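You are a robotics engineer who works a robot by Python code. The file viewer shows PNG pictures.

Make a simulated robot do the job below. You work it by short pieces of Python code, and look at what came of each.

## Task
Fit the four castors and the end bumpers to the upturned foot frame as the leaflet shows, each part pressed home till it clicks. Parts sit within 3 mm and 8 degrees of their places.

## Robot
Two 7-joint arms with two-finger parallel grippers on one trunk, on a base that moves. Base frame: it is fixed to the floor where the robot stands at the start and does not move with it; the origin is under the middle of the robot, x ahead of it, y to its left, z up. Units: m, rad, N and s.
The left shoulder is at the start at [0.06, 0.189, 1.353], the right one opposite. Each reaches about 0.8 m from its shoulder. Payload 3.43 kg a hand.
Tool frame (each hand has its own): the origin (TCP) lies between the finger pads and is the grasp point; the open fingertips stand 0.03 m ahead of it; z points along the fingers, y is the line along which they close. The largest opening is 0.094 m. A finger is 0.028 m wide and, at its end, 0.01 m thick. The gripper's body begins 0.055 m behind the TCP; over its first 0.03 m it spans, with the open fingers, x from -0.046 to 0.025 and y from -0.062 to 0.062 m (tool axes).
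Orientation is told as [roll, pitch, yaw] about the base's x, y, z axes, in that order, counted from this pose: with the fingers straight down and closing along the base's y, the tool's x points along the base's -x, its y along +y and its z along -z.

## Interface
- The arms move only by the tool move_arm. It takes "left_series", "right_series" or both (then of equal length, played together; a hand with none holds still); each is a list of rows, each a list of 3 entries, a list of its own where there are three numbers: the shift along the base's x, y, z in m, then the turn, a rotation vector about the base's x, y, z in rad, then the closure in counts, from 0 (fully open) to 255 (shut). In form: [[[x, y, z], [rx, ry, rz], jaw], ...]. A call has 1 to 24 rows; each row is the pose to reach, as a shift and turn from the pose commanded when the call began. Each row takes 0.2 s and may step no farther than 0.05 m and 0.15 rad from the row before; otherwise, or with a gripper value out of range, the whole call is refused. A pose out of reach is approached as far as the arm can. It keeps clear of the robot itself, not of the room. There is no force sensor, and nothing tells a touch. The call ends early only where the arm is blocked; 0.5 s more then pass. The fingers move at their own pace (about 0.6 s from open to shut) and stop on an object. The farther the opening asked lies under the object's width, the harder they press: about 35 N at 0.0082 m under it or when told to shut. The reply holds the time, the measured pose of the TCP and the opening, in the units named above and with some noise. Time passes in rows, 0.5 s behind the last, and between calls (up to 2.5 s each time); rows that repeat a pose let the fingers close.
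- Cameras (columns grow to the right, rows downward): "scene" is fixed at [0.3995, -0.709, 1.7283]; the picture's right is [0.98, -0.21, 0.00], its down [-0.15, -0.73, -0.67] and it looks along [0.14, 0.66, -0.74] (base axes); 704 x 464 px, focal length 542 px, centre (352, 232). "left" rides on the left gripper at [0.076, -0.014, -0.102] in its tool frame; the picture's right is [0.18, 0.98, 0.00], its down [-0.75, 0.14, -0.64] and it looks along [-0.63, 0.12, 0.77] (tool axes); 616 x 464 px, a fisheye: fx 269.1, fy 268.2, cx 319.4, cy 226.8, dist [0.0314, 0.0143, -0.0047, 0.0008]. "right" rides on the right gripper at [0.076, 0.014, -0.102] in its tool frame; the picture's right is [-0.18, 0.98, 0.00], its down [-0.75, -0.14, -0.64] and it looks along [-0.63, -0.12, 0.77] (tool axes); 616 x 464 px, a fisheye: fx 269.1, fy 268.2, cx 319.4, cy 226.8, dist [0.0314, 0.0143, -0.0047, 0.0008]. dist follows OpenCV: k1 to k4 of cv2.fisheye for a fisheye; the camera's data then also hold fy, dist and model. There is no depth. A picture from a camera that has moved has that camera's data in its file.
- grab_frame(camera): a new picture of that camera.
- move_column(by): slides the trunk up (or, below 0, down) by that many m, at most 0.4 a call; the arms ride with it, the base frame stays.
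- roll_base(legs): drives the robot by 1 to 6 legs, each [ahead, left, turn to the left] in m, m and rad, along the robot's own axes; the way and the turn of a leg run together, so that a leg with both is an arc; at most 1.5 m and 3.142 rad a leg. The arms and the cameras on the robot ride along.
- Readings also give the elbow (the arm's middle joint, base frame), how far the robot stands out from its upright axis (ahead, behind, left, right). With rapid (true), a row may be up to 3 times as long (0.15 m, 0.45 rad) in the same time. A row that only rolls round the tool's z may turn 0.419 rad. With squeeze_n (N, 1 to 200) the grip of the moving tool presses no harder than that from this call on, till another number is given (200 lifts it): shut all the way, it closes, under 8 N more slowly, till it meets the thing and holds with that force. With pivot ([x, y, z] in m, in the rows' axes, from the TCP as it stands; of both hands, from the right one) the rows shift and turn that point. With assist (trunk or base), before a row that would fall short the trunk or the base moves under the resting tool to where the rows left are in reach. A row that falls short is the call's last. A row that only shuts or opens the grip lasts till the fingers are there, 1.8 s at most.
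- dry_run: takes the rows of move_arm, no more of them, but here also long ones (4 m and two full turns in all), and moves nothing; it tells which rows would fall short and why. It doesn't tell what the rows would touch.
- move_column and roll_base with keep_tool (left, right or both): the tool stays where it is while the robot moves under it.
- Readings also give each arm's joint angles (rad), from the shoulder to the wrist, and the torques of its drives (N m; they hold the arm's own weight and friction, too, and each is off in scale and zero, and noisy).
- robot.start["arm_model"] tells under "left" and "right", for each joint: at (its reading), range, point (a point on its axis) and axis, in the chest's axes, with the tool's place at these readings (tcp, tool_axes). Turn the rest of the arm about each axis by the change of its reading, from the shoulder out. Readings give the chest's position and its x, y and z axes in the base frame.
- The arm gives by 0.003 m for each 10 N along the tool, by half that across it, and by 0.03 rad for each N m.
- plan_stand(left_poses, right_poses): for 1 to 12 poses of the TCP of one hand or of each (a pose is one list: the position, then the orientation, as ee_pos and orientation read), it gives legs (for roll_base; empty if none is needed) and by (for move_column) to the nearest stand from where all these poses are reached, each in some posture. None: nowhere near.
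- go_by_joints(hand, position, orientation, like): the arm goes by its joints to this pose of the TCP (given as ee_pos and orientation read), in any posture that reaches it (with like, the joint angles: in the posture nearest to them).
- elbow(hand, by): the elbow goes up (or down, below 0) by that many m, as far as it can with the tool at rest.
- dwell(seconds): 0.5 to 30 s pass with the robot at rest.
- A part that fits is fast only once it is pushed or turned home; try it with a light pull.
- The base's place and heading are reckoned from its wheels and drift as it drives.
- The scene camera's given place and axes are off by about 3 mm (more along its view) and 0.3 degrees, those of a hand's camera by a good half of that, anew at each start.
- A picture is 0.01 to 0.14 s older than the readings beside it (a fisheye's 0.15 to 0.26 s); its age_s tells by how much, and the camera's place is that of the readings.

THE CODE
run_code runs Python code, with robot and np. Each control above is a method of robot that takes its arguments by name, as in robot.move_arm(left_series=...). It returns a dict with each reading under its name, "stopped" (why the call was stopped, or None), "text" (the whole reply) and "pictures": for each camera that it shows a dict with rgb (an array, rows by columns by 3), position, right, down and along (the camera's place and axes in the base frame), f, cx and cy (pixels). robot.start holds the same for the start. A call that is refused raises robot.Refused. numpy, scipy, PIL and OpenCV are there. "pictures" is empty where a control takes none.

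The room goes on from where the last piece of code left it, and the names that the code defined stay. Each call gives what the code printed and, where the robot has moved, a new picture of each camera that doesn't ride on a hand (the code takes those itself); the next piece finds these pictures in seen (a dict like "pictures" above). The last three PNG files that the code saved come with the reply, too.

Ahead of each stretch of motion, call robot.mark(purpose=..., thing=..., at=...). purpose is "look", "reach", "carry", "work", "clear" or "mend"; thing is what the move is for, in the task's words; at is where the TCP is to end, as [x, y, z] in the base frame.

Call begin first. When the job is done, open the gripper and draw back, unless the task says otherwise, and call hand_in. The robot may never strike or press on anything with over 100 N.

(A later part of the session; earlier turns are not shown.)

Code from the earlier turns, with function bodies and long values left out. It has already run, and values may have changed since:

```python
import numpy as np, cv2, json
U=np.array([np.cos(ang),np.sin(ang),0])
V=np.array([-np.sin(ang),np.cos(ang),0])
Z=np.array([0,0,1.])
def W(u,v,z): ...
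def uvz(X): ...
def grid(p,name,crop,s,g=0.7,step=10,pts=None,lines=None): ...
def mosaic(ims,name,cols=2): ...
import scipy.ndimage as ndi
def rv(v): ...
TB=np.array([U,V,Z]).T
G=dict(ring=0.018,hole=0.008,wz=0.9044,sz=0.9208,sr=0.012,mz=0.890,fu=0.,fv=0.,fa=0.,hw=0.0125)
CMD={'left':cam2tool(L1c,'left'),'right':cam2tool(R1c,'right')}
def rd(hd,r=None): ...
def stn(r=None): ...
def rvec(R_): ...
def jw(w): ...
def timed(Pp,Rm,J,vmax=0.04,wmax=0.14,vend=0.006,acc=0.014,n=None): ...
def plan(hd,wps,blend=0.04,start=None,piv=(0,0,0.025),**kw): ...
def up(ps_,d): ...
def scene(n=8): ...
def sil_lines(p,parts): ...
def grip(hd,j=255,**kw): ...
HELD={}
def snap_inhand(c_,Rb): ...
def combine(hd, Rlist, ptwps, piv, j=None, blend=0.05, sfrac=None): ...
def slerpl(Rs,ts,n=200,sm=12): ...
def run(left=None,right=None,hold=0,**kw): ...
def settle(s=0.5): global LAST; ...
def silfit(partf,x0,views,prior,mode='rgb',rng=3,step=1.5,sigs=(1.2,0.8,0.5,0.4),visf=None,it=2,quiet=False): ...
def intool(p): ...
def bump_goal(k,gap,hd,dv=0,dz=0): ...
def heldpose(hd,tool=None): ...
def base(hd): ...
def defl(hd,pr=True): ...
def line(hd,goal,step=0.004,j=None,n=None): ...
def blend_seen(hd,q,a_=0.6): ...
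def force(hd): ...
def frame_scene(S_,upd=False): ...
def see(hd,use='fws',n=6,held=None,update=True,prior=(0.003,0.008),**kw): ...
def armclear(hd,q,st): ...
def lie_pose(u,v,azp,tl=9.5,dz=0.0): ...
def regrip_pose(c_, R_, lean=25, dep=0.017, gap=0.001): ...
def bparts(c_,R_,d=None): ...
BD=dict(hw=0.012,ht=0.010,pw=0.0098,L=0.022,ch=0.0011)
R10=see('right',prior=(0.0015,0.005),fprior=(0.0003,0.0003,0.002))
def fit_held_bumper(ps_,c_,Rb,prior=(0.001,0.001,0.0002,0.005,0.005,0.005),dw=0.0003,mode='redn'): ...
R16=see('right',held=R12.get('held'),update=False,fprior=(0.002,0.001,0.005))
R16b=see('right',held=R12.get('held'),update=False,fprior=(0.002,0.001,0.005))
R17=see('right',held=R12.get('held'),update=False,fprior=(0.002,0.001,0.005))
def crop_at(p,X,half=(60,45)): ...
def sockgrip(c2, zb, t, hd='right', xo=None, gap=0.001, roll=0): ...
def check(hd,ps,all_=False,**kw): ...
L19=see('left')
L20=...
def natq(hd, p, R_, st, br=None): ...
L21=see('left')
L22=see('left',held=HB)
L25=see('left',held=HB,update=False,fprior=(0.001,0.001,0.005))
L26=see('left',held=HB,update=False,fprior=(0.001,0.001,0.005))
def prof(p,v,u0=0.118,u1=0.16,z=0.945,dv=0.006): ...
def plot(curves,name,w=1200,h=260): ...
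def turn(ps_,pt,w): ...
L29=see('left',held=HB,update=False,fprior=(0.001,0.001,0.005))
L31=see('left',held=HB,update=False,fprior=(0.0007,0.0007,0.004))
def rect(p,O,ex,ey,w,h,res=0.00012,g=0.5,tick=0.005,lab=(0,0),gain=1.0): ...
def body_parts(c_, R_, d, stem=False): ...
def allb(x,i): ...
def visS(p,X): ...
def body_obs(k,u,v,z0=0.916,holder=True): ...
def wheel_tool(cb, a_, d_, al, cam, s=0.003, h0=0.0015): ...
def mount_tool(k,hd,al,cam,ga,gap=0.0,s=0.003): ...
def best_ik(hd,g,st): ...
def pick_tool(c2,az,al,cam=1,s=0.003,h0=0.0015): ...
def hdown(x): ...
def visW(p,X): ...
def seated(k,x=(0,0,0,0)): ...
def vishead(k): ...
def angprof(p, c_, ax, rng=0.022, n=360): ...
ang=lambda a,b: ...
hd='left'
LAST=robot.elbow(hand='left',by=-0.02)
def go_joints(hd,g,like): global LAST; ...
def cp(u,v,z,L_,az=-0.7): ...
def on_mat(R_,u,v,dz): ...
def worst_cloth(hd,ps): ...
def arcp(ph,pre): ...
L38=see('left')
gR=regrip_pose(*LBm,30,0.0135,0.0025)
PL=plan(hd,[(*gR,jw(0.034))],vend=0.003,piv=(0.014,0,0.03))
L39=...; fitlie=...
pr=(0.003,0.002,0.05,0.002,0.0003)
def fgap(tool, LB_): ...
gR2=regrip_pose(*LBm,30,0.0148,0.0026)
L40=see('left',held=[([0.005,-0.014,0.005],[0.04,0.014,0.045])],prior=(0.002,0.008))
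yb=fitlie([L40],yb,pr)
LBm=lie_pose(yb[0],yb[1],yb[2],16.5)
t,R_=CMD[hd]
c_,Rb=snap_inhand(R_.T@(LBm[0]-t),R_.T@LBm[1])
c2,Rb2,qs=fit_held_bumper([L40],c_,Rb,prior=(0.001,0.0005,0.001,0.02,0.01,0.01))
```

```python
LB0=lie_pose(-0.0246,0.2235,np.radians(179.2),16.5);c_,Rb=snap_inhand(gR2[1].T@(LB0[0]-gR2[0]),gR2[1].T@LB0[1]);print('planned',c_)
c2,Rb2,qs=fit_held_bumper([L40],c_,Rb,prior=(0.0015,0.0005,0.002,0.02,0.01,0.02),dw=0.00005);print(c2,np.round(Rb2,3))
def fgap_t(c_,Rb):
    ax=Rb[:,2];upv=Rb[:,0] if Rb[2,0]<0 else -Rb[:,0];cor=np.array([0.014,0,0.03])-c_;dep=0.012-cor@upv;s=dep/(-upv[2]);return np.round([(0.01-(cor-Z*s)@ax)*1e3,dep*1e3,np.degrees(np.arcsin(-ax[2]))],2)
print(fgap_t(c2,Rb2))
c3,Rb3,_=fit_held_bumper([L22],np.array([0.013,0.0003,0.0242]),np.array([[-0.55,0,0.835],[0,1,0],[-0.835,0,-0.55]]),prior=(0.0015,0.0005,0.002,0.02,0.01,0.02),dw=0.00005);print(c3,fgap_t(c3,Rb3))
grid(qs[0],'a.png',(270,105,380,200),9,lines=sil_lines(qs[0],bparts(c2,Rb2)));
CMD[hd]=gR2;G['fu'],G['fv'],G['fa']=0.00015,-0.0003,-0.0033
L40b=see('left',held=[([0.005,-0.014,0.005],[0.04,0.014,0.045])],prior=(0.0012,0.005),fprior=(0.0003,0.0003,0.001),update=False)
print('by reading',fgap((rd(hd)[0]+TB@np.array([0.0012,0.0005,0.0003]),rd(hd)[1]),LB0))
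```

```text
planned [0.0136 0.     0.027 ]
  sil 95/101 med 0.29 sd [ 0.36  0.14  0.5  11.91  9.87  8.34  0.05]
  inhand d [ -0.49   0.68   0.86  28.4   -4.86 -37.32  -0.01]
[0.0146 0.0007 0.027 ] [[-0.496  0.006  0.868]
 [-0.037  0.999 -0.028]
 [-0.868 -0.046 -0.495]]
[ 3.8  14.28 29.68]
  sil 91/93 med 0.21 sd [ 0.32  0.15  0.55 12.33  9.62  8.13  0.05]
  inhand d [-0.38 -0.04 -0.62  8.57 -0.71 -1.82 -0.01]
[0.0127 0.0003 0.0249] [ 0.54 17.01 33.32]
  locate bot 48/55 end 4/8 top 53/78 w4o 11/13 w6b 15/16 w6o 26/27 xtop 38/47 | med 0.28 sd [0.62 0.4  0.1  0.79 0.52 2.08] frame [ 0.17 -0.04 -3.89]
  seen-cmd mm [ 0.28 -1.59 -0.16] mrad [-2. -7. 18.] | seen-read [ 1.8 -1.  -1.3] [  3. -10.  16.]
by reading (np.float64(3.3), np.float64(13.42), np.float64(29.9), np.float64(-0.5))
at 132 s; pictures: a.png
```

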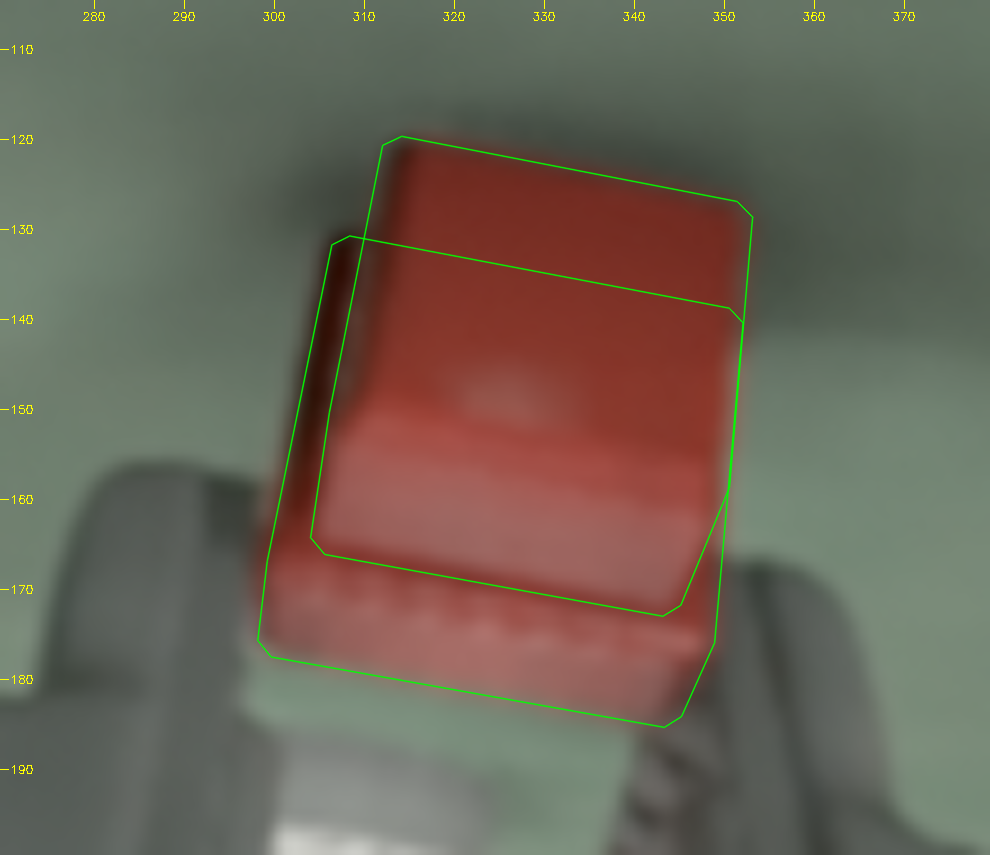

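```python
grip(hd,jw(0.029))
g=up(CMD[hd],CMD[hd][1]@np.array([0.0013,0.0005,0.0008]));run(left=[(*g,jw(0.029))]);settle()
L41=see('left',held=[([0.005,-0.014,0.005],[0.04,0.014,0.045])],prior=(0.0012,0.005),fprior=(0.0003,0.0003,0.001),update=False)
c4,Rb4,qs=fit_held_bumper([L41],c_-np.array([0.0005,0,0.0005]),Rb,prior=(0.0015,0.001,0.002,0.03,0.01,0.02),dw=0.00005);print(c4,np.round(Rb4,3),fgap_t(c4,Rb4))
grid(qs[0],'a.png',(270,105,380,200),9,lines=sil_lines(qs[0],bparts(c4,Rb4)));
```

```text
left t=132.6 uvz [-0.0371  0.2231  0.9363] read-cmd mm [-2.3 -0.5  0.3] mrad [-4.  4.  4.] w 0.0288 q [-0.05  1.76 -0.35  2.36  0.02 -1.44  0.03] chest z 1.3562
left t=133.1 uvz [-0.0375  0.2236  0.936 ] read-cmd mm [-2.4 -0.5  1.5] mrad [-5.  2.  3.] w 0.0288 q [-0.06  1.76 -0.34  2.36  0.03 -1.44  0.03] chest z 1.3562
  locate bot 46/47 top 59/87 w4o 18/23 w6b 13/13 w6o 21/24 xtop 43/48 | med 0.22 sd [0.67 0.4  0.09 0.79 0.53 2.34] frame [ 0.15 -0.15 -3.84]
  seen-cmd mm [0.61 0.36 1.11] mrad [-1.  3. -1.] | seen-read [ 3.   0.9 -0.5] [ 4.  1. -4.]
  sil 98/104 med 0.25 sd [ 0.35  0.15  0.51 13.1   9.85  8.69  0.05]
  inhand d [ -0.     1.44   0.53  37.12  -5.13 -10.61  -0.01]
[0.0135 0.0014 0.0263] [[-0.496  0.027  0.868]
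 [-0.011  0.999 -0.037]
 [-0.868 -0.028 -0.495]] [ 2.58 15.46 29.67]
at 134 s; pictures: scene, a.png
```

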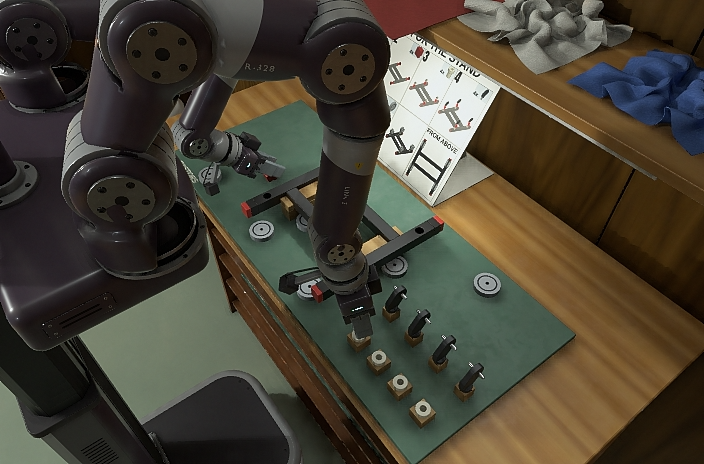

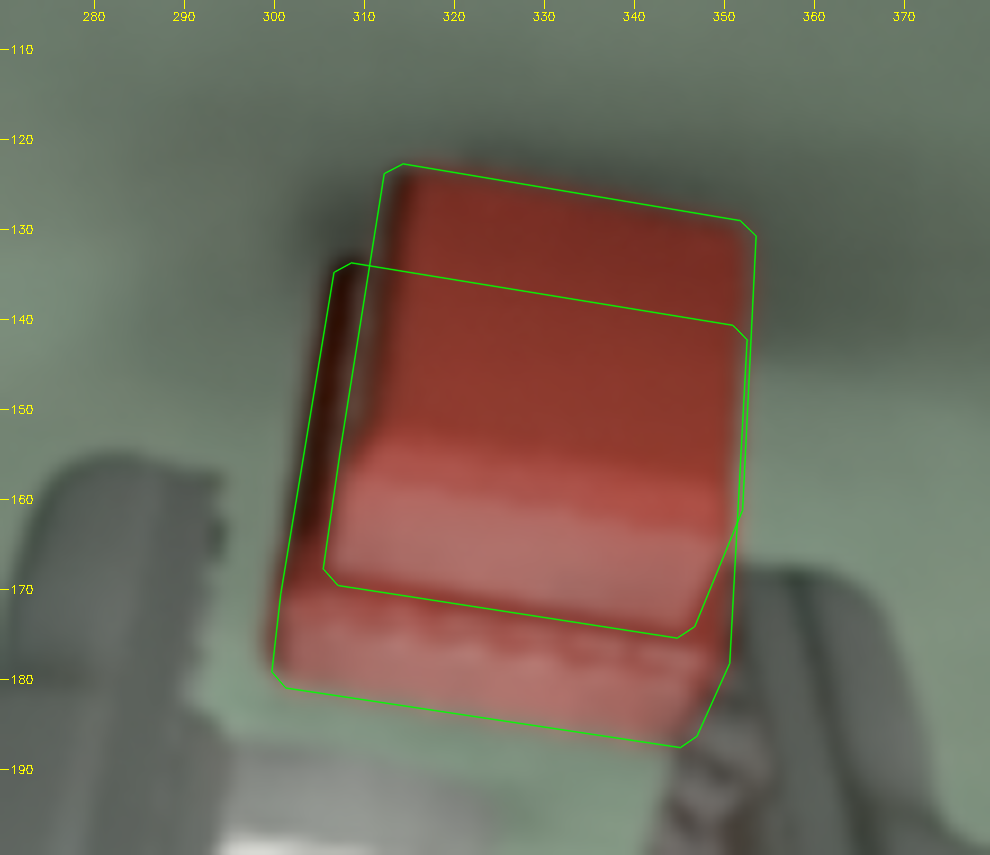

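```python
t,R_=CMD[hd];cw=t+R_@c4;upw=-R_@Rb4[:,0]*np.sign(-Rb4[2,0])*-1
Rs_=snap_inhand(c4,Rb4)[1];w_=R_@rvec(Rb4@Rs_.T)*0.6
g=turn(up(CMD[hd],R_[:,1]*0.0011),cw,w_);print(w_@TB)
run(left=[(*g,jw(0.029))]);grip(hd,255,squeeze_n=6);grip(hd,255,squeeze_n=200);settle()
L42=see('left',held=[([0.005,-0.014,0.005],[0.04,0.014,0.045])],prior=(0.0012,0.005),fprior=(0.0003,0.0003,0.001),update=False)
c5,Rb5,qs=fit_held_bumper([L42],c4*[1,0,1],Rb,prior=(0.001,0.0005,0.0015,0.03,0.01,0.02),dw=0.00005);print(c5,np.round(Rb5,3),fgap_t(c5,Rb5))
grid(qs[0],'a.png',(270,105,380,200),9,lines=sil_lines(qs[0],bparts(c5,Rb5)));
```

```text
[-0.0003  0.0001  0.0232]
left t=134.1 uvz [-0.037   0.2233  0.9356] read-cmd mm [-1.9 -1.7  1.1] mrad [-4.  1.  7.] w 0.0288 q [-0.07  1.76 -0.34  2.36  0.06 -1.44  0.05] chest z 1.3562
left t=134.7 uvz [-0.0372  0.2243  0.9355] read-cmd mm [-2.1 -0.7  1. ] mrad [-5. -2.  7.] w 0.0242 q [-0.07  1.76 -0.34  2.36  0.05 -1.44  0.05] chest z 1.3562
left t=135.3 uvz [-0.0369  0.2237  0.9353] read-cmd mm [-1.8 -1.3  0.8] mrad [-5.  4.  5.] w 0.0236 q [-0.07  1.76 -0.34  2.35  0.06 -1.44  0.05] chest z 1.3562
  locate bot 49/53 end 7/10 top 54/86 w4o 14/17 w6b 16/16 w6o 29/31 xtop 42/45 | med 0.21 sd [0.61 0.4  0.09 0.81 0.54 2.14] frame [ 0.12 -0.21 -3.9 ]
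  seen-cmd mm [0.98 0.33 1.21] mrad [-1.  3.  2.] | seen-read [2.8 1.4 0.4] [ 4.  1. -2.]
  sil 93/99 med 0.24 sd [ 0.33  0.15  0.48 13.07  9.85  8.51  0.05]
  inhand d [  0.57   0.61   0.71  34.59  -3.25 -22.26   0.  ]
[0.0139 0.0006 0.0254] [[-0.497  0.019  0.867]
 [-0.022  0.999 -0.035]
 [-0.867 -0.037 -0.497]] [ 2.96 16.03 29.77]
at 136 s; pictures: scene, a.png
```

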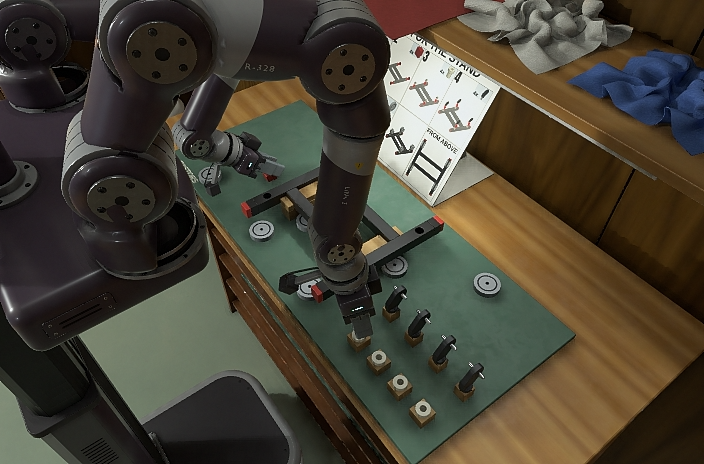

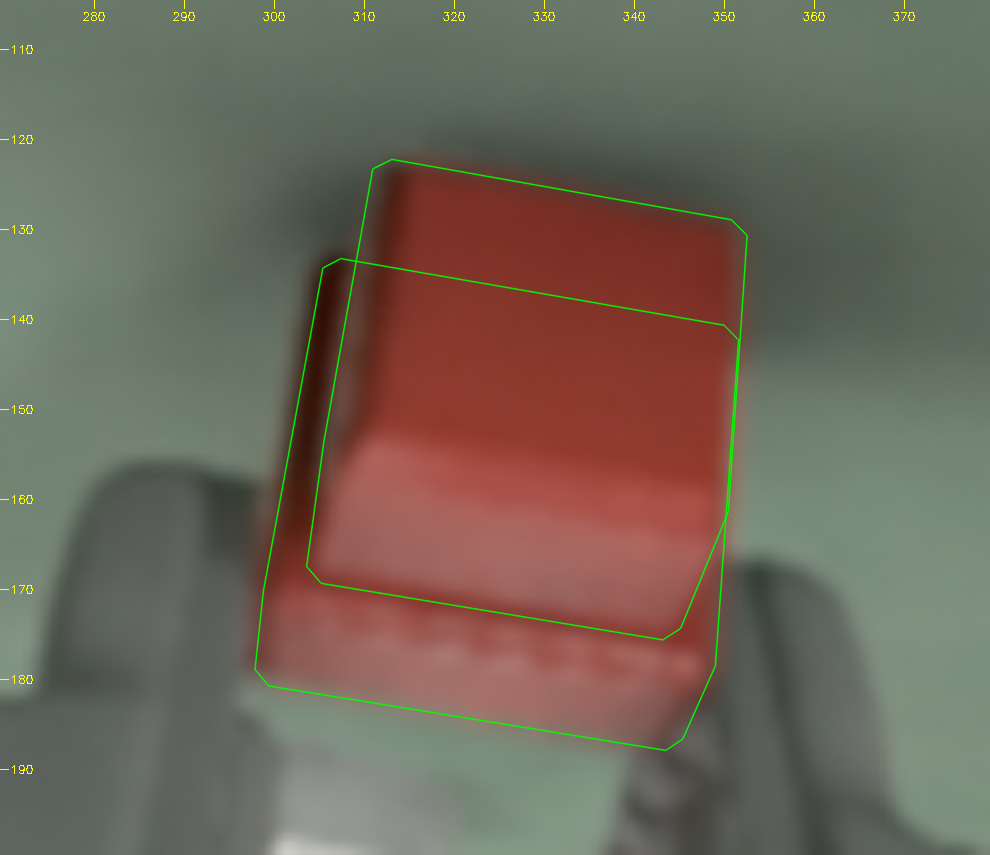

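```python
Rs_=snap_inhand(c5,Rb5)[1];Rh=rv(0.35*rvec(Rb5@Rs_.T))@Rs_;ch=c5+(Rb5[:,2]-Rh[:,2])*0.014;HELD[hd]=(ch,Rh);print(ch)
hb_t=np.concatenate(bparts(*HELD[hd]));HB=[(hb_t.min(0)-0.002,hb_t.max(0)+0.002)]
blend_seen(hd,L42,0.8)
g=bump_goal('FL',0.0175,hd);pvL=HELD[hd][0];c0=heldpose(hd)[0];ce=heldpose(hd,g)[0];print(uvz(ce))
way=[(0.15,c0+Z*0.02+U*0.006),(0.5,W(0.09,0.205,0.938)),(0.76,W(0.164,0.172,0.934)),(1,ce)]
Rl=slerpl([CMD[hd][1],CMD[hd][1],g[1],g[1]],[0,0.08,0.8,1])
PL=timed(*combine(hd,Rl,way,pvL),vend=0.003)
check(hd,PL,all_=True,held=hb_t,wmin=0.024,lim=0.015);print(worst_cloth(hd,PL))
```

```text
[0.0139 0.0003 0.0254]
[0.1681 0.1291 0.9329]
    [-0.07  1.59 -0.1   2.26  0.05 -1.41  0.04] 0.0 0.0
    [-0.06  1.44 -0.04  2.2   0.04 -1.2   0.03] 0.0 0.0
    [-0.07  1.37 -0.02  2.08  0.05 -0.98  0.02] 0.0 0.0
    [-0.08  1.33 -0.02  1.94  0.06 -0.77  0.02] 0.0 0.0
    [-0.11  1.33 -0.02  1.78  0.1  -0.56 -0.  ] 0.0 0.0
    [-0.14  1.36 -0.03  1.6   0.17 -0.36 -0.06] 0.0 0.0
    [-0.17  1.41 -0.05  1.41  0.4  -0.17 -0.27] 0.0 0.0
    [-0.22  1.41 -0.04  1.38  0.6  -0.16 -0.42] 0.0 0.0
    [-0.24  1.39  0.    1.36  0.65 -0.17 -0.46] 0.0 0.0
left rows 9 q_end [-0.24  1.39  0.    1.36  0.65 -0.17 -0.46] maxerr 0.0000 0.000 {'cloth': 0.015} {'held-mat': (13.3, 0), 'fing-t1': (10.3, 5), 'held-t1': (6.1, 8)} | every row is in reach
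[60, 54, 56, 60, 46, 30, 19, 19, 22]
at 136 s; pictures: scene
```

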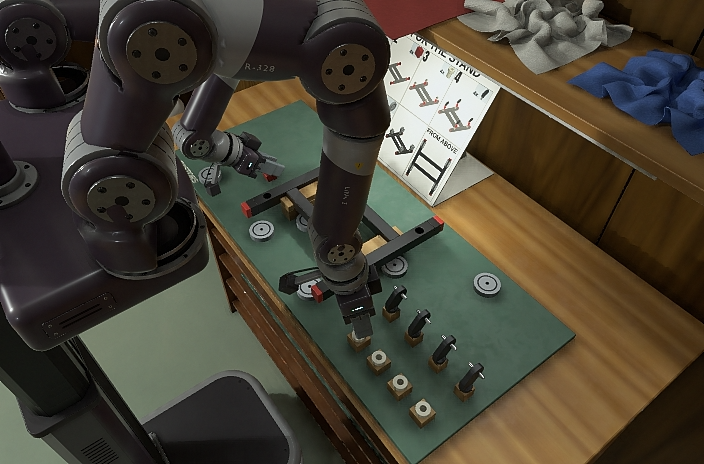

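```python
robot.mark(purpose='mend',thing='end bumper',at=bump_goal('FL',0,hd)[0].tolist())
run(left=PL);settle();print(armclear(hd,np.array(LAST['left_joint angles']),stn()))
L43=see('left',held=HB,update=False)
c_,Rb=heldpose(hd,L43['tool']);print(uvz(c_),np.round(Rb.T@TB,3));print(uvz(heldpose(hd,bump_goal('FL',0.0175,hd))[0]))
mosaic([grid(intool(p),None,(280,130,375,200),7,lines=sil_lines(intool(p),bparts(*HELD[hd]))) for p in(L42,L43)],'a.png')
```

```text
left t=138.1 uvz [0.1647 0.1291 0.9598] read-cmd mm [-2.8  0.1 -2. ] mrad [-6.  3.  4.] w 0.0236 q [-0.24  1.6  -0.42  1.6   0.58 -0.18 -0.37] chest z 1.3556
{'shelf': np.float64(0.07986710009658567), 'cloth': np.float64(0.02010945091557912), 'leaf': np.float64(0.11134376947338631), 'chest': np.float64(0.27196622092289907)}
  locate end 10/10 hole 19/28 top 31/31 w4 52/52 w4b 12/12 w4o 36/36 | med 0.12 sd [0.2  0.31 0.16 1.91 2.75 2.02] frame [ 0.24 -0.08 -3.27]
  seen-cmd mm [-0.89  1.83 -1.49] mrad [-2. -7.  8.] | seen-read [ 1.1  1.4 -0.3] [  4. -11.   4.]
[0.1673 0.1309 0.9313] [[-0.008  0.002  1.   ]
 [-0.004  1.    -0.002]
 [-1.    -0.004 -0.007]]
[0.1682 0.1294 0.9329]
at 139 s; pictures: scene, a.png
```

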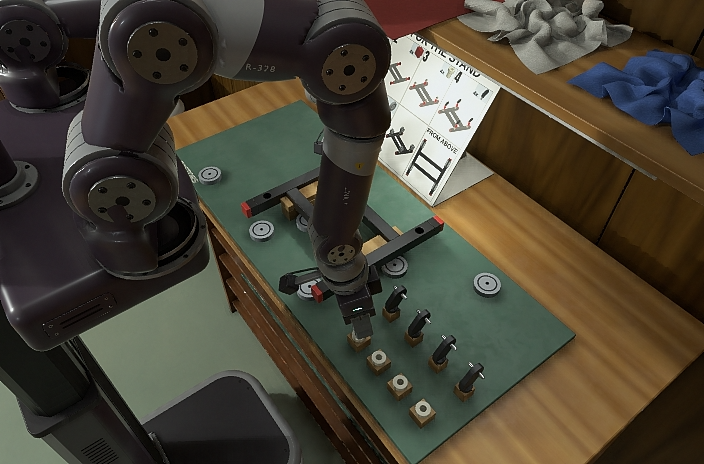

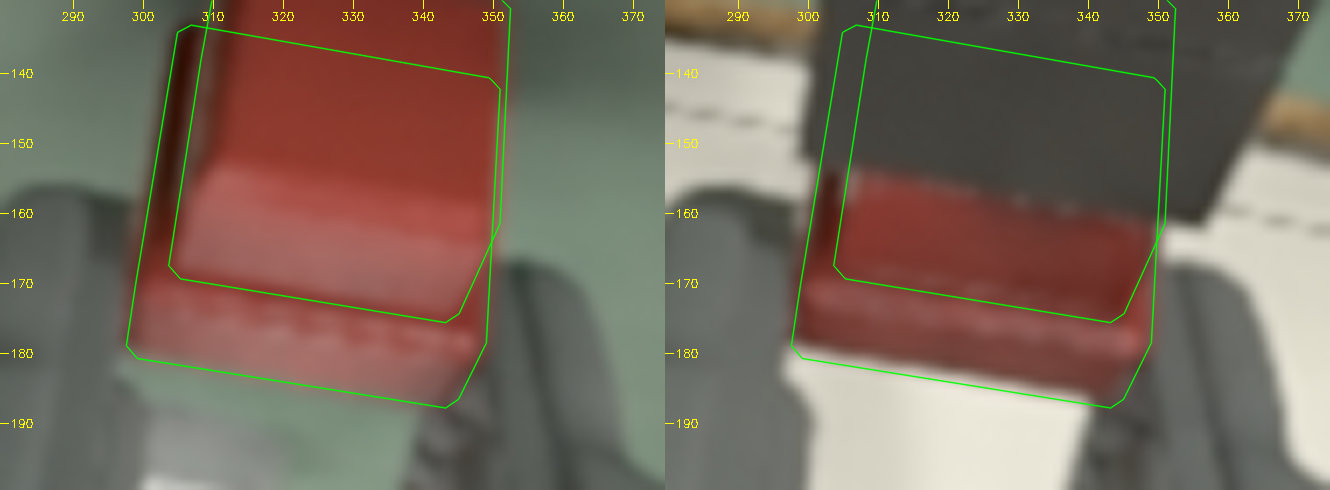

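```python
blend_seen(hd,L43,0.9)
run(left=line(hd,bump_goal('FL',0.0135,hd),0.003));settle()
L44=see('left',held=HB,update=False)
c_,Rb=heldpose(hd,L44['tool']);print(uvz(c_),np.round(Rb.T@TB,3));print(uvz(heldpose(hd,bump_goal('FL',0.0135,hd))[0]))
```

```text
left t=139.2 uvz [0.1625 0.1247 0.962 ] read-cmd mm [-1.  -4.7  0.2] mrad [-3.  3. -3.] w 0.0236 q [-0.24  1.59 -0.42  1.62  0.55 -0.18 -0.34] chest z 1.3556
  locate end 10/10 hole 20/28 top 22/27 w4 52/52 w4b 12/12 w4o 36/36 w6o 4/4 | med 0.11 sd [0.2  0.29 0.17 2.02 2.77 1.96] frame [ 0.35 -0.08 -3.38]
  seen-cmd mm [-0.11 -1.21  0.17] mrad [-2. -5. -0.] | seen-read [0.7 3.3 0.2] [ 3. -8.  3.]
[0.1641 0.1282 0.933 ] [[-0.005  0.002  1.   ]
 [ 0.004  1.    -0.002]
 [-1.     0.003 -0.005]]
[0.1643 0.1294 0.9329]
at 140 s; pictures: scene
```

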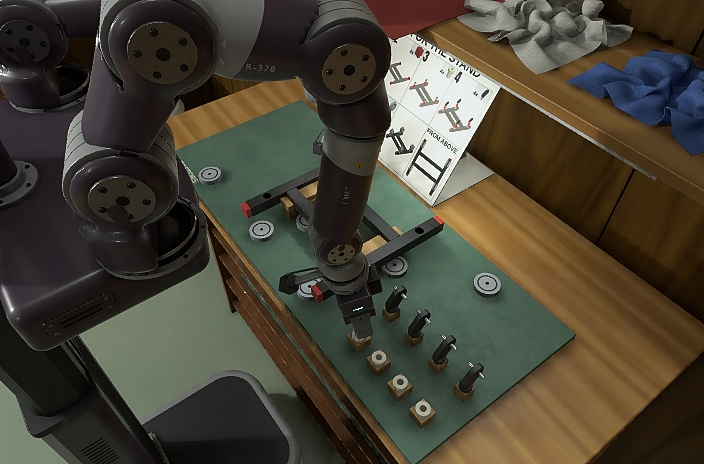

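```python
blend_seen(hd,L44,0.7)
robot.mark(purpose='work',thing='end bumper',at=bump_goal('FL',0,hd)[0].tolist())
base(hd)
run(left=[(*bump_goal('FL',gp,hd),255) for gp in(0.0125,0.0095,0.006)]);defl(hd);print(force(hd))
settle();L45=see('left',held=HB,update=False)
c_,Rb=heldpose(hd,L45['tool']);print(uvz(c_),uvz(heldpose(hd)[0]))
mosaic([grid(intool(p),None,(280,130,375,200),7,lines=sil_lines(intool(p),bparts(*HELD[hd]))) for p in(L44,L45)],'a.png')
```

```text
left t=140.7 uvz [0.1545 0.1271 0.9615] read-cmd mm [-1.7 -2.3 -0.3] mrad [ 1. 11. -4.] w 0.0236 q [-0.25  1.58 -0.42  1.65  0.53 -0.2  -0.33] chest z 1.3556
   defl uvz mm [-0.9  1.4 -0.1] mrad [ 5.  4. -1.] w 0.0236 dtau [-0.7  0.5  0.9  0.2  0.   0.4 -0. ]
[-0.7413 -1.1254 -0.8854]
  locate end 3/5 hole 16/25 top 31/34 w4 52/52 w4b 11/12 w4o 36/36 w6o 2/4 | med 0.12 sd [0.25 0.29 0.22 2.03 3.34 1.98] frame [ 0.53 -0.24 -2.43]
  seen-cmd mm [-0.53 -0.45 -0.71] mrad [6. 1. 1.] | seen-read [ 1.2  1.7 -0.4] [  5. -11.   5.]
[0.1563 0.129  0.9322] [0.1568 0.1294 0.9329]
at 141 s; pictures: scene, a.png
```

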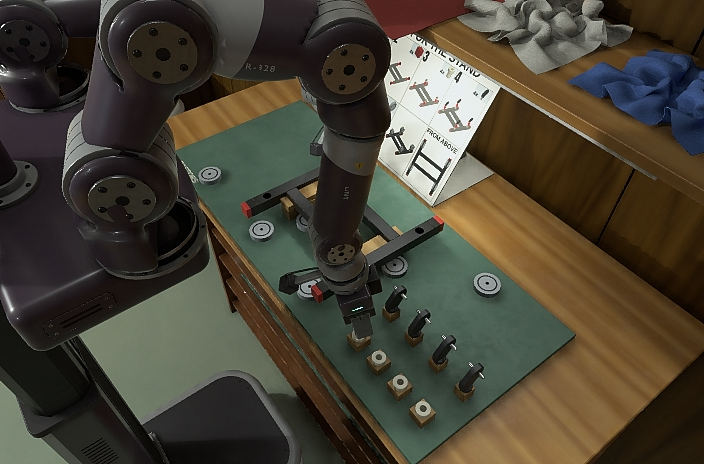

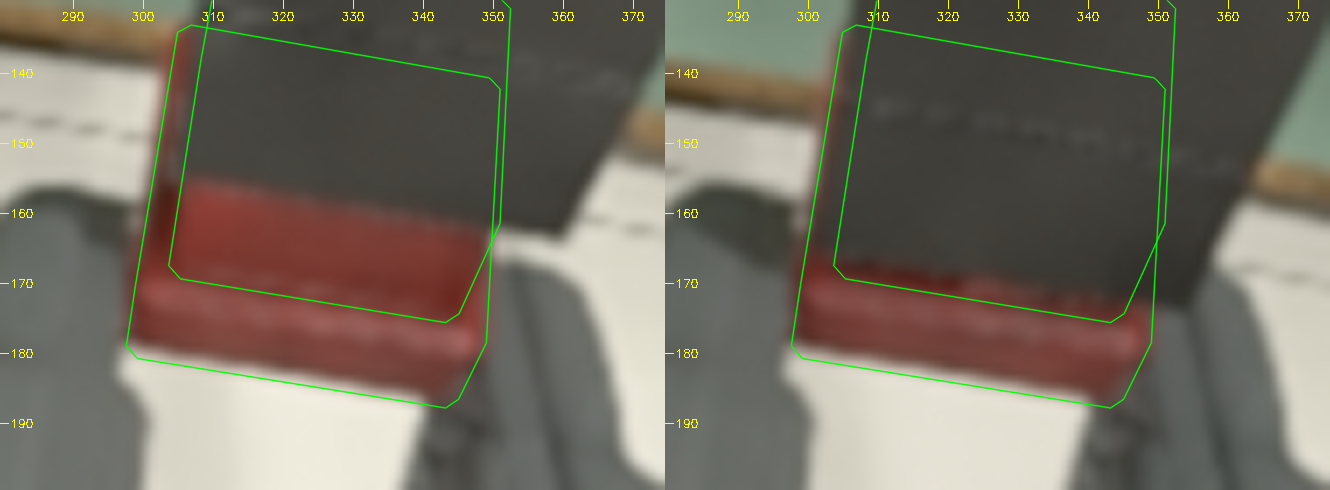

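```python
base(hd);g=bump_goal('FL',-0.0095,hd,dz=0.0003,dv=0.0003);g=turn(g,heldpose(hd,g)[0],V*0.015)
run(left=line(hd,g,0.004));defl(hd);print(force(hd));settle();print(force(hd))
def see_at(hd,guess,**kw):
    CM=CMD[hd];CMD[hd]=guess
    try: return see(hd,update=False,**kw)
    finally: CMD[hd]=CM
L46=see_at(hd,bump_goal('FL',0,hd),held=HB,prior=(0.002,0.01))
c_,Rb=heldpose(hd,L46['tool']);print(uvz(c_),uvz(heldpose(hd)[0]));print(frame_scene(scene()))
plot([('L25',prof(L25,0.131)),('L46',prof(L46,0.1295))],'b.png')
mosaic([grid(intool(p),None,(280,130,375,200),7,lines=sil_lines(intool(p),bparts(*HELD[hd]))) for p in(L45,L46)],'a.png')
```

```text
left t=142.3 uvz [0.1468 0.1284 0.962 ] read-cmd mm [ 5.7 -1.3 -0.1] mrad [  0. -15.   7.] w 0.0236 q [-0.25  1.56 -0.42  1.72  0.45 -0.26 -0.23] chest z 1.3559
   defl uvz mm [7.4 1.  0.2] mrad [ -1. -27.  12.] w 0.0236 dtau [-3.3  3.   4.1  5.7 -0.2  2.7 -0.1]
[-17.0215  -2.8847   6.5776]
[-17.0694  -2.5515   5.789 ]
  locate hole 17/28 top 34/34 w4 52/52 w4b 12/12 w4o 36/36 w6o 3/4 | med 0.12 sd [0.33 0.29 0.28 2.12 4.44 1.99] frame [ 0.22 -0.53  0.28]
  seen-cmd mm [-1.23  0.75  0.17] mrad [ 6. -3. 11.] | seen-read [ 2.1  1.4 -0. ] [ 6. -3.  5.]
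[0.1496 0.1301 0.933 ] [0.1413 0.1297 0.9332]
  frame by scene (mm,mrad) [-0.76 -0.61  0.39] 369 [0.11 0.07 0.72]
[-0.0008 -0.0006  0.0004]
at 143 s; pictures: scene, b.png, a.png
```

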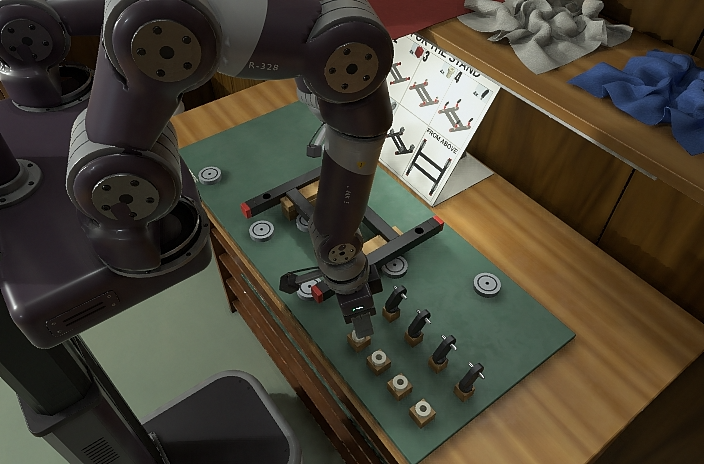

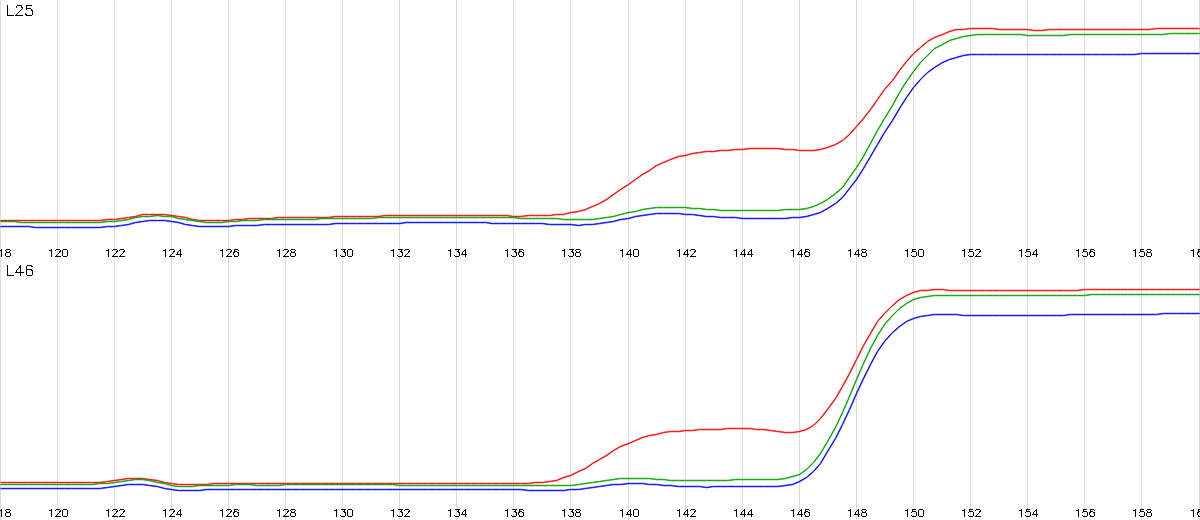

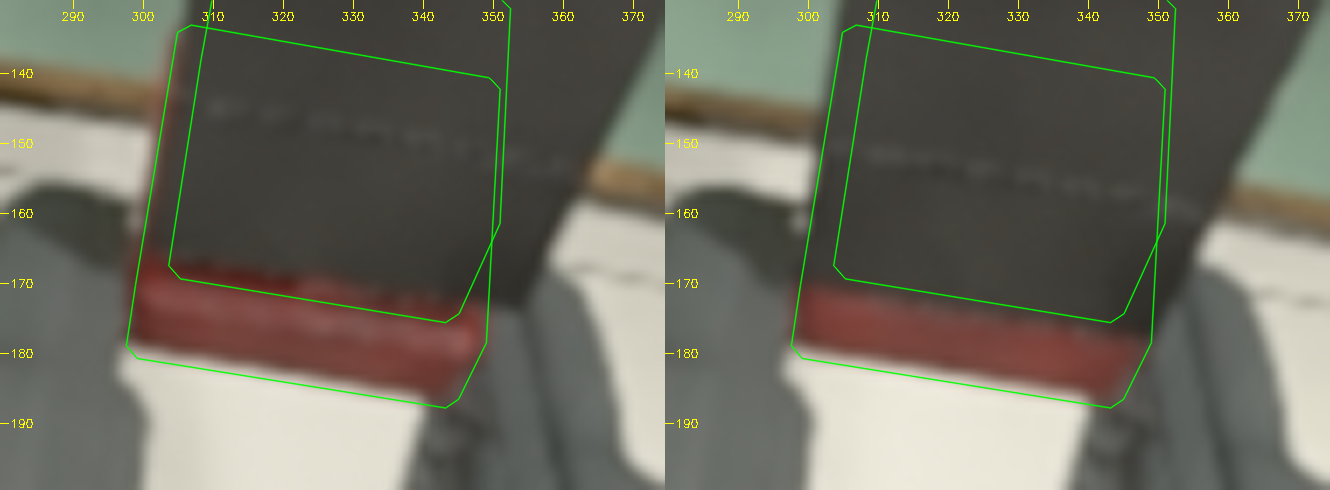

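```python
G['fu'],G['fv'],G['fa']=0.0002,-0.0004,-0.001
g=bump_goal('FL',0.0042,hd,dz=-0.0012,dv=0.0003)
run(left=line(hd,g,0.007));defl(hd);print(force(hd));settle();defl(hd);print(force(hd))
L47=see_at(hd,bump_goal('FL',0.001,hd),held=HB,prior=(0.002,0.01))
c_,Rb=heldpose(hd,L47['tool']);print(uvz(c_),uvz(heldpose(hd)[0]));print(frame_scene(scene()))
plot([('L46',prof(L46,0.1295)),('L47',prof(L47,0.1295))],'b.png')
mosaic([grid(intool(p),None,(280,130,375,200),7) for p in(L46,L47)],'a.png')
```

```text
left t=143.7 uvz [0.1512 0.1265 0.9625] read-cmd mm [-2.7 -3.2  1.9] mrad [ 2. 15.  1.] w 0.0236 q [-0.25  1.57 -0.41  1.66  0.55 -0.2  -0.33] chest z 1.3556
   defl uvz mm [-1.  -0.9  2.2] mrad [1. 3. 5.] w 0.0236 dtau [-0.2  0.1  0.1 -0.   0.  -0.3  0. ]
[ 0.6245 -0.4108 -0.8159]
   defl uvz mm [-0.9 -1.   2.2] mrad [1. 1. 3.] w 0.0236 dtau [-0.2 -0.6 -0.2 -0.3  0.  -0.1  0. ]
[ 0.0587 -0.3024  0.8424]
  locate hole 19/26 top 21/21 w4 52/52 w4b 14/15 w4o 34/36 w6o 4/4 | med 0.11 sd [0.35 0.27 0.32 2.38 4.44 2.21] frame [ 0.39  0.13 -3.55]
  seen-cmd mm [ 1.49 -0.32  0.53] mrad [2. 2. 3.] | seen-read [ 0.9  2.5 -0.1] [  0. -12.   4.]
[0.1528 0.1291 0.9334] [0.1545 0.1297 0.9317]
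  frame by scene (mm,mrad) [-0.1  -0.28 -4.81] 382 [0.11 0.07 0.7 ]
[-0.0001 -0.0003 -0.0048]
at 144 s; pictures: scene, b.png, a.png
```

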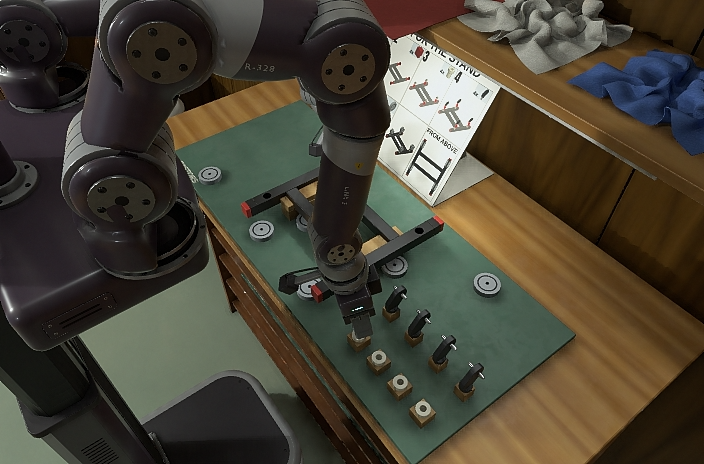

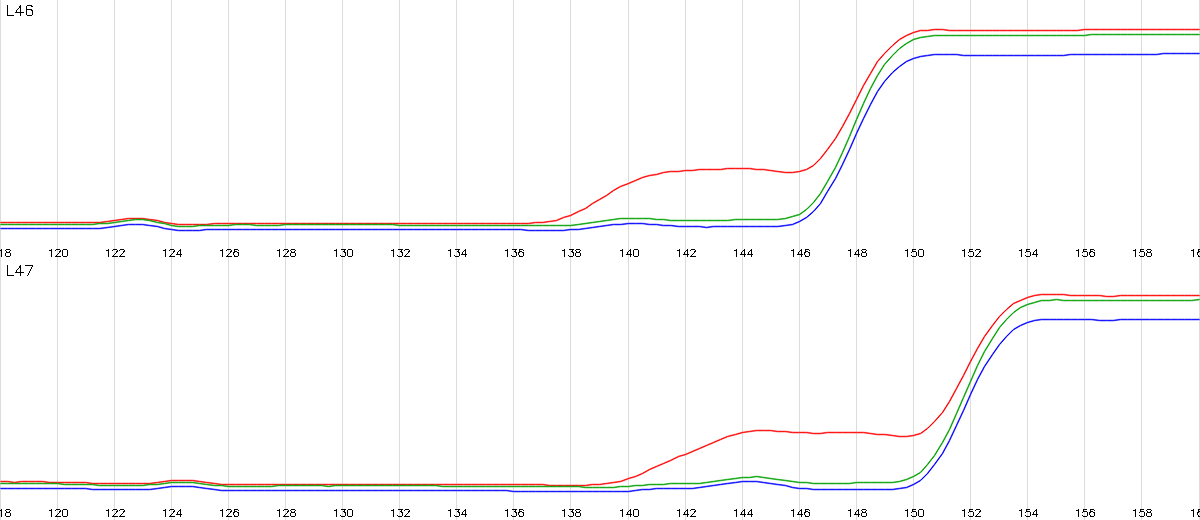

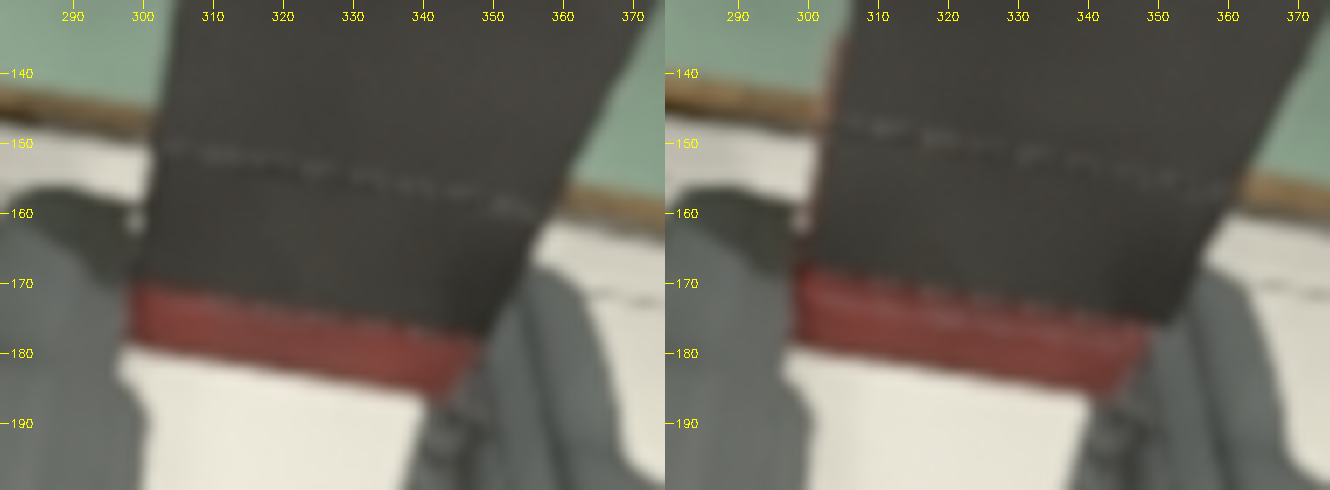

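```python
def edge_pos(us,c_,ch,lo,hi):
    m=(us>lo)&(us<hi);g_=np.gradient(c_[:,ch]);w=np.clip(g_[m],0,None)**2;return (us[m]*w).sum()/w.sum()
def seamgap(p,v):
    us,c_=prof(p,v,0.116,0.162,dv=0.008);m=(us>0.119)&(us<0.128);d=c_.mean(1)-ndi.median_filter(c_.mean(1),25);w=np.abs(d[m])**3;s=(us[m]*w).sum()/w.sum()
    return round((edge_pos(us,c_,1,0.1435,0.161)-s)*1e3,2)
print([seamgap(p,v) for p,v in((L25,0.131),(L26,0.131),(L29,0.131),(L31,0.13),(L46,0.1295),(L47,0.1295),(R16,-0.131),(R16b,-0.131),(R17,-0.13))])
robot.mark(purpose='work',thing='end bumper',at=bump_goal('FL',0,hd)[0].tolist())
G['fu'],G['fv'],G['fa']=0.0002,-0.0004,-0.001;PP=[]
for gp,rt in((-0.0135,0.021),(-0.0175,0.028)):
    g=bump_goal('FL',gp,hd,dz=0.0,dv=0.0003);g=turn(g,heldpose(hd,g)[0],V*rt)
    run(left=line(hd,g,0.005));settle();defl(hd);print(force(hd))
    p=see_at(hd,bump_goal('FL',-0.0005,hd),held=HB,prior=(0.002,0.01));PP.append(p);print(uvz(heldpose(hd,p['tool'])[0]),seamgap(p,0.1295));frame_scene(scene())
    G['fu'],G['fv'],G['fa']=0.0002,-0.0004,-0.001
mosaic([grid(intool(p),None,(280,130,375,200),7) for p in [L46,L47]+PP],'a.png')
```

```text
[np.float64(25.32), np.float64(28.88), np.float64(25.13), np.float64(25.5), np.float64(25.08), np.float64(27.43), np.float64(24.5), np.float64(24.47), np.float64(24.63)]
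left t=145.5 uvz [0.1459 0.1279 0.9623] read-cmd mm [ 9.1 -1.8  0.5] mrad [ -3. -20.   1.] w 0.0236 q [-0.25  1.55 -0.41  1.73  0.43 -0.27 -0.21] chest z 1.3564
   defl uvz mm [10.5  0.5  0.9] mrad [ -4. -32.   5.] w 0.0236 dtau [-4.4  6.3  7.3  8.6 -0.1  4.1 -0.1]
[-22.8556  -3.7398   4.4815]
  locate hole 18/28 top 34/38 w4 52/52 w4b 13/13 w4o 36/36 w6o 2/4 | med 0.11 sd [0.33 0.32 0.28 2.13 4.37 2.07] frame [ 0.15 -0.57  1.86]
  seen-cmd mm [-0.64  0.91  0.73] mrad [ 7. -6.  9.] | seen-read [2.9 2.2 0.1] [ 9. -7.  8.]
[0.1492 0.1303 0.9336] 25.48
  frame by scene (mm,mrad) [-2.01 -0.58  3.72] 376 [0.11 0.07 0.71]
left t=146.5 uvz [0.1422 0.1281 0.9623] read-cmd mm [ 9.1 -1.6  0.5] mrad [ -2. -26.   2.] w 0.0236 q [-0.26  1.54 -0.41  1.74  0.43 -0.27 -0.2 ] chest z 1.3564
   defl uvz mm [10.8  0.7  0.8] mrad [ -3. -34.   7.] w 0.0236 dtau [-4.8  7.1  7.5  8.7 -0.1  4.6 -0. ]
[-22.5379  -4.6404   2.8037]
  locate hole 23/28 top 29/36 w4 52/52 w4b 13/13 w4o 36/36 w6o 2/4 | med 0.13 sd [0.32 0.32 0.27 2.13 4.31 2.11] frame [-0.17 -0.62  2.98]
  seen-cmd mm [-1.2   1.11  1.11] mrad [ 6. -4.  8.] | seen-read [5.8 2.1 0.6] [  8. -10.   5.]
[0.1487 0.1305 0.934 ] 25.83
  frame by scene (mm,mrad) [-4.12 -0.67  6.88] 348 [0.12 0.07 0.75]
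at 147 s; pictures: scene, a.png
```

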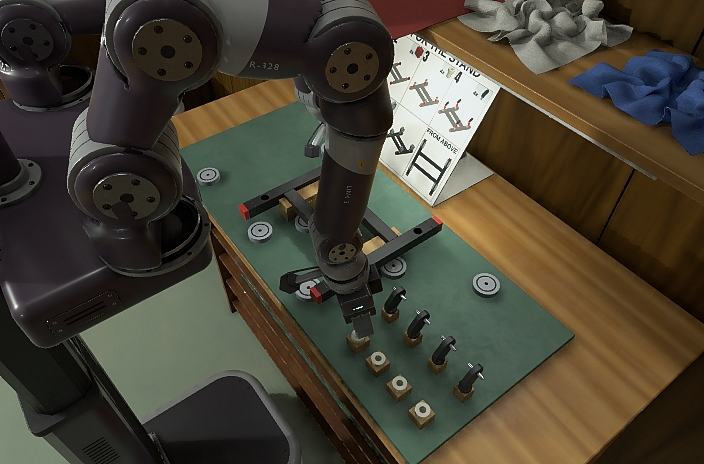

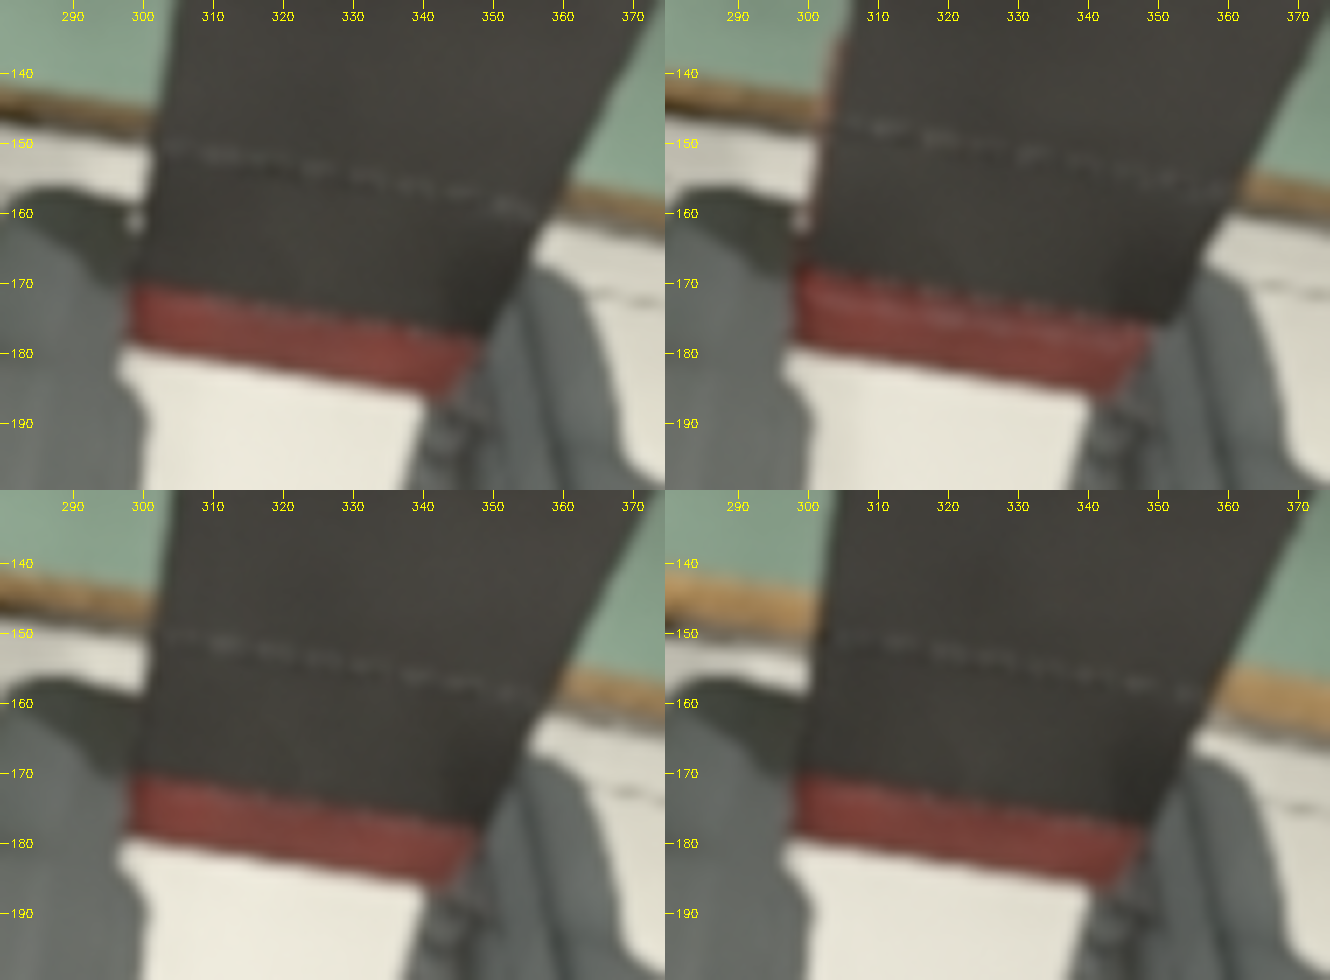

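```python
cur=PP[1]['tool'];sh_=rd(hd)[0]+TB@np.array([0.0015,0.0018,0])-cur[0];print('mat shift by hand',sh_@TB)
# command relative to the present true pose: 5 mm back
ttrue=(cur[0]+sh_*[1,1,0],cur[1]);g=bump_goal('FL',0.0,hd);g=(g[0]+(sh_@U)*U+U*(0.1487-0.1503)+U*0.0055-Z*0.0008+V*0.0006,g[1]);print(uvz(heldpose(hd,g)[0]),uvz(heldpose(hd)[0]))
run(left=line(hd,g,0.007));defl(hd);print(force(hd));settle();defl(hd);print(force(hd))
L48=see_at(hd,bump_goal('FL',0.001,hd),held=HB,prior=(0.002,0.01));print(uvz(heldpose(hd,L48['tool'])[0]),seamgap(L48,0.1295));S=scene();frame_scene(S)
mosaic([grid(intool(p),None,(280,130,375,200),7) for p in(PP[1],L48)],'a.png')
```

```text
mat shift by hand [-0.0043 -0.0003 -0.0006]
[0.1499 0.13   0.9321] [0.1328 0.1298 0.9329]
left t=148.1 uvz [0.1437 0.1285 0.9622] read-cmd mm [-5.6 -1.4  1.2] mrad [-3. 13. -0.] w 0.0236 q [-0.25  1.56 -0.4   1.7   0.47 -0.23 -0.26] chest z 1.3556
   defl uvz mm [-3.9  0.8  1.5] mrad [-4.  1.  4.] w 0.0236 dtau [ 0.3 -0.8 -1.4 -1.8 -0.1 -0.8  0.1]
[ 5.442  -0.5324 -2.5498]
   defl uvz mm [-3.4  0.6  1.5] mrad [-1.  2.  1.] w 0.0236 dtau [ 0.3 -1.2 -1.6 -2.  -0.1 -1.   0.1]
[ 5.8287 -0.478  -2.2005]
  locate hole 17/28 top 35/36 w4 52/52 w4b 13/13 w4o 36/36 w6o 2/4 | med 0.11 sd [0.33 0.32 0.28 2.13 4.4  2.08] frame [ 0.26 -0.61  1.02]
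  seen-cmd mm [-1.66  0.59  0.14] mrad [5. 4. 2.] | seen-read [ 5.   1.5 -0.2] [  5. -11.   5.]
[0.1496 0.1301 0.9331] 25.25
  frame by scene (mm,mrad) [-3.77 -0.55 -0.94] 368 [0.12 0.07 0.72]
at 149 s; pictures: scene, a.png
```

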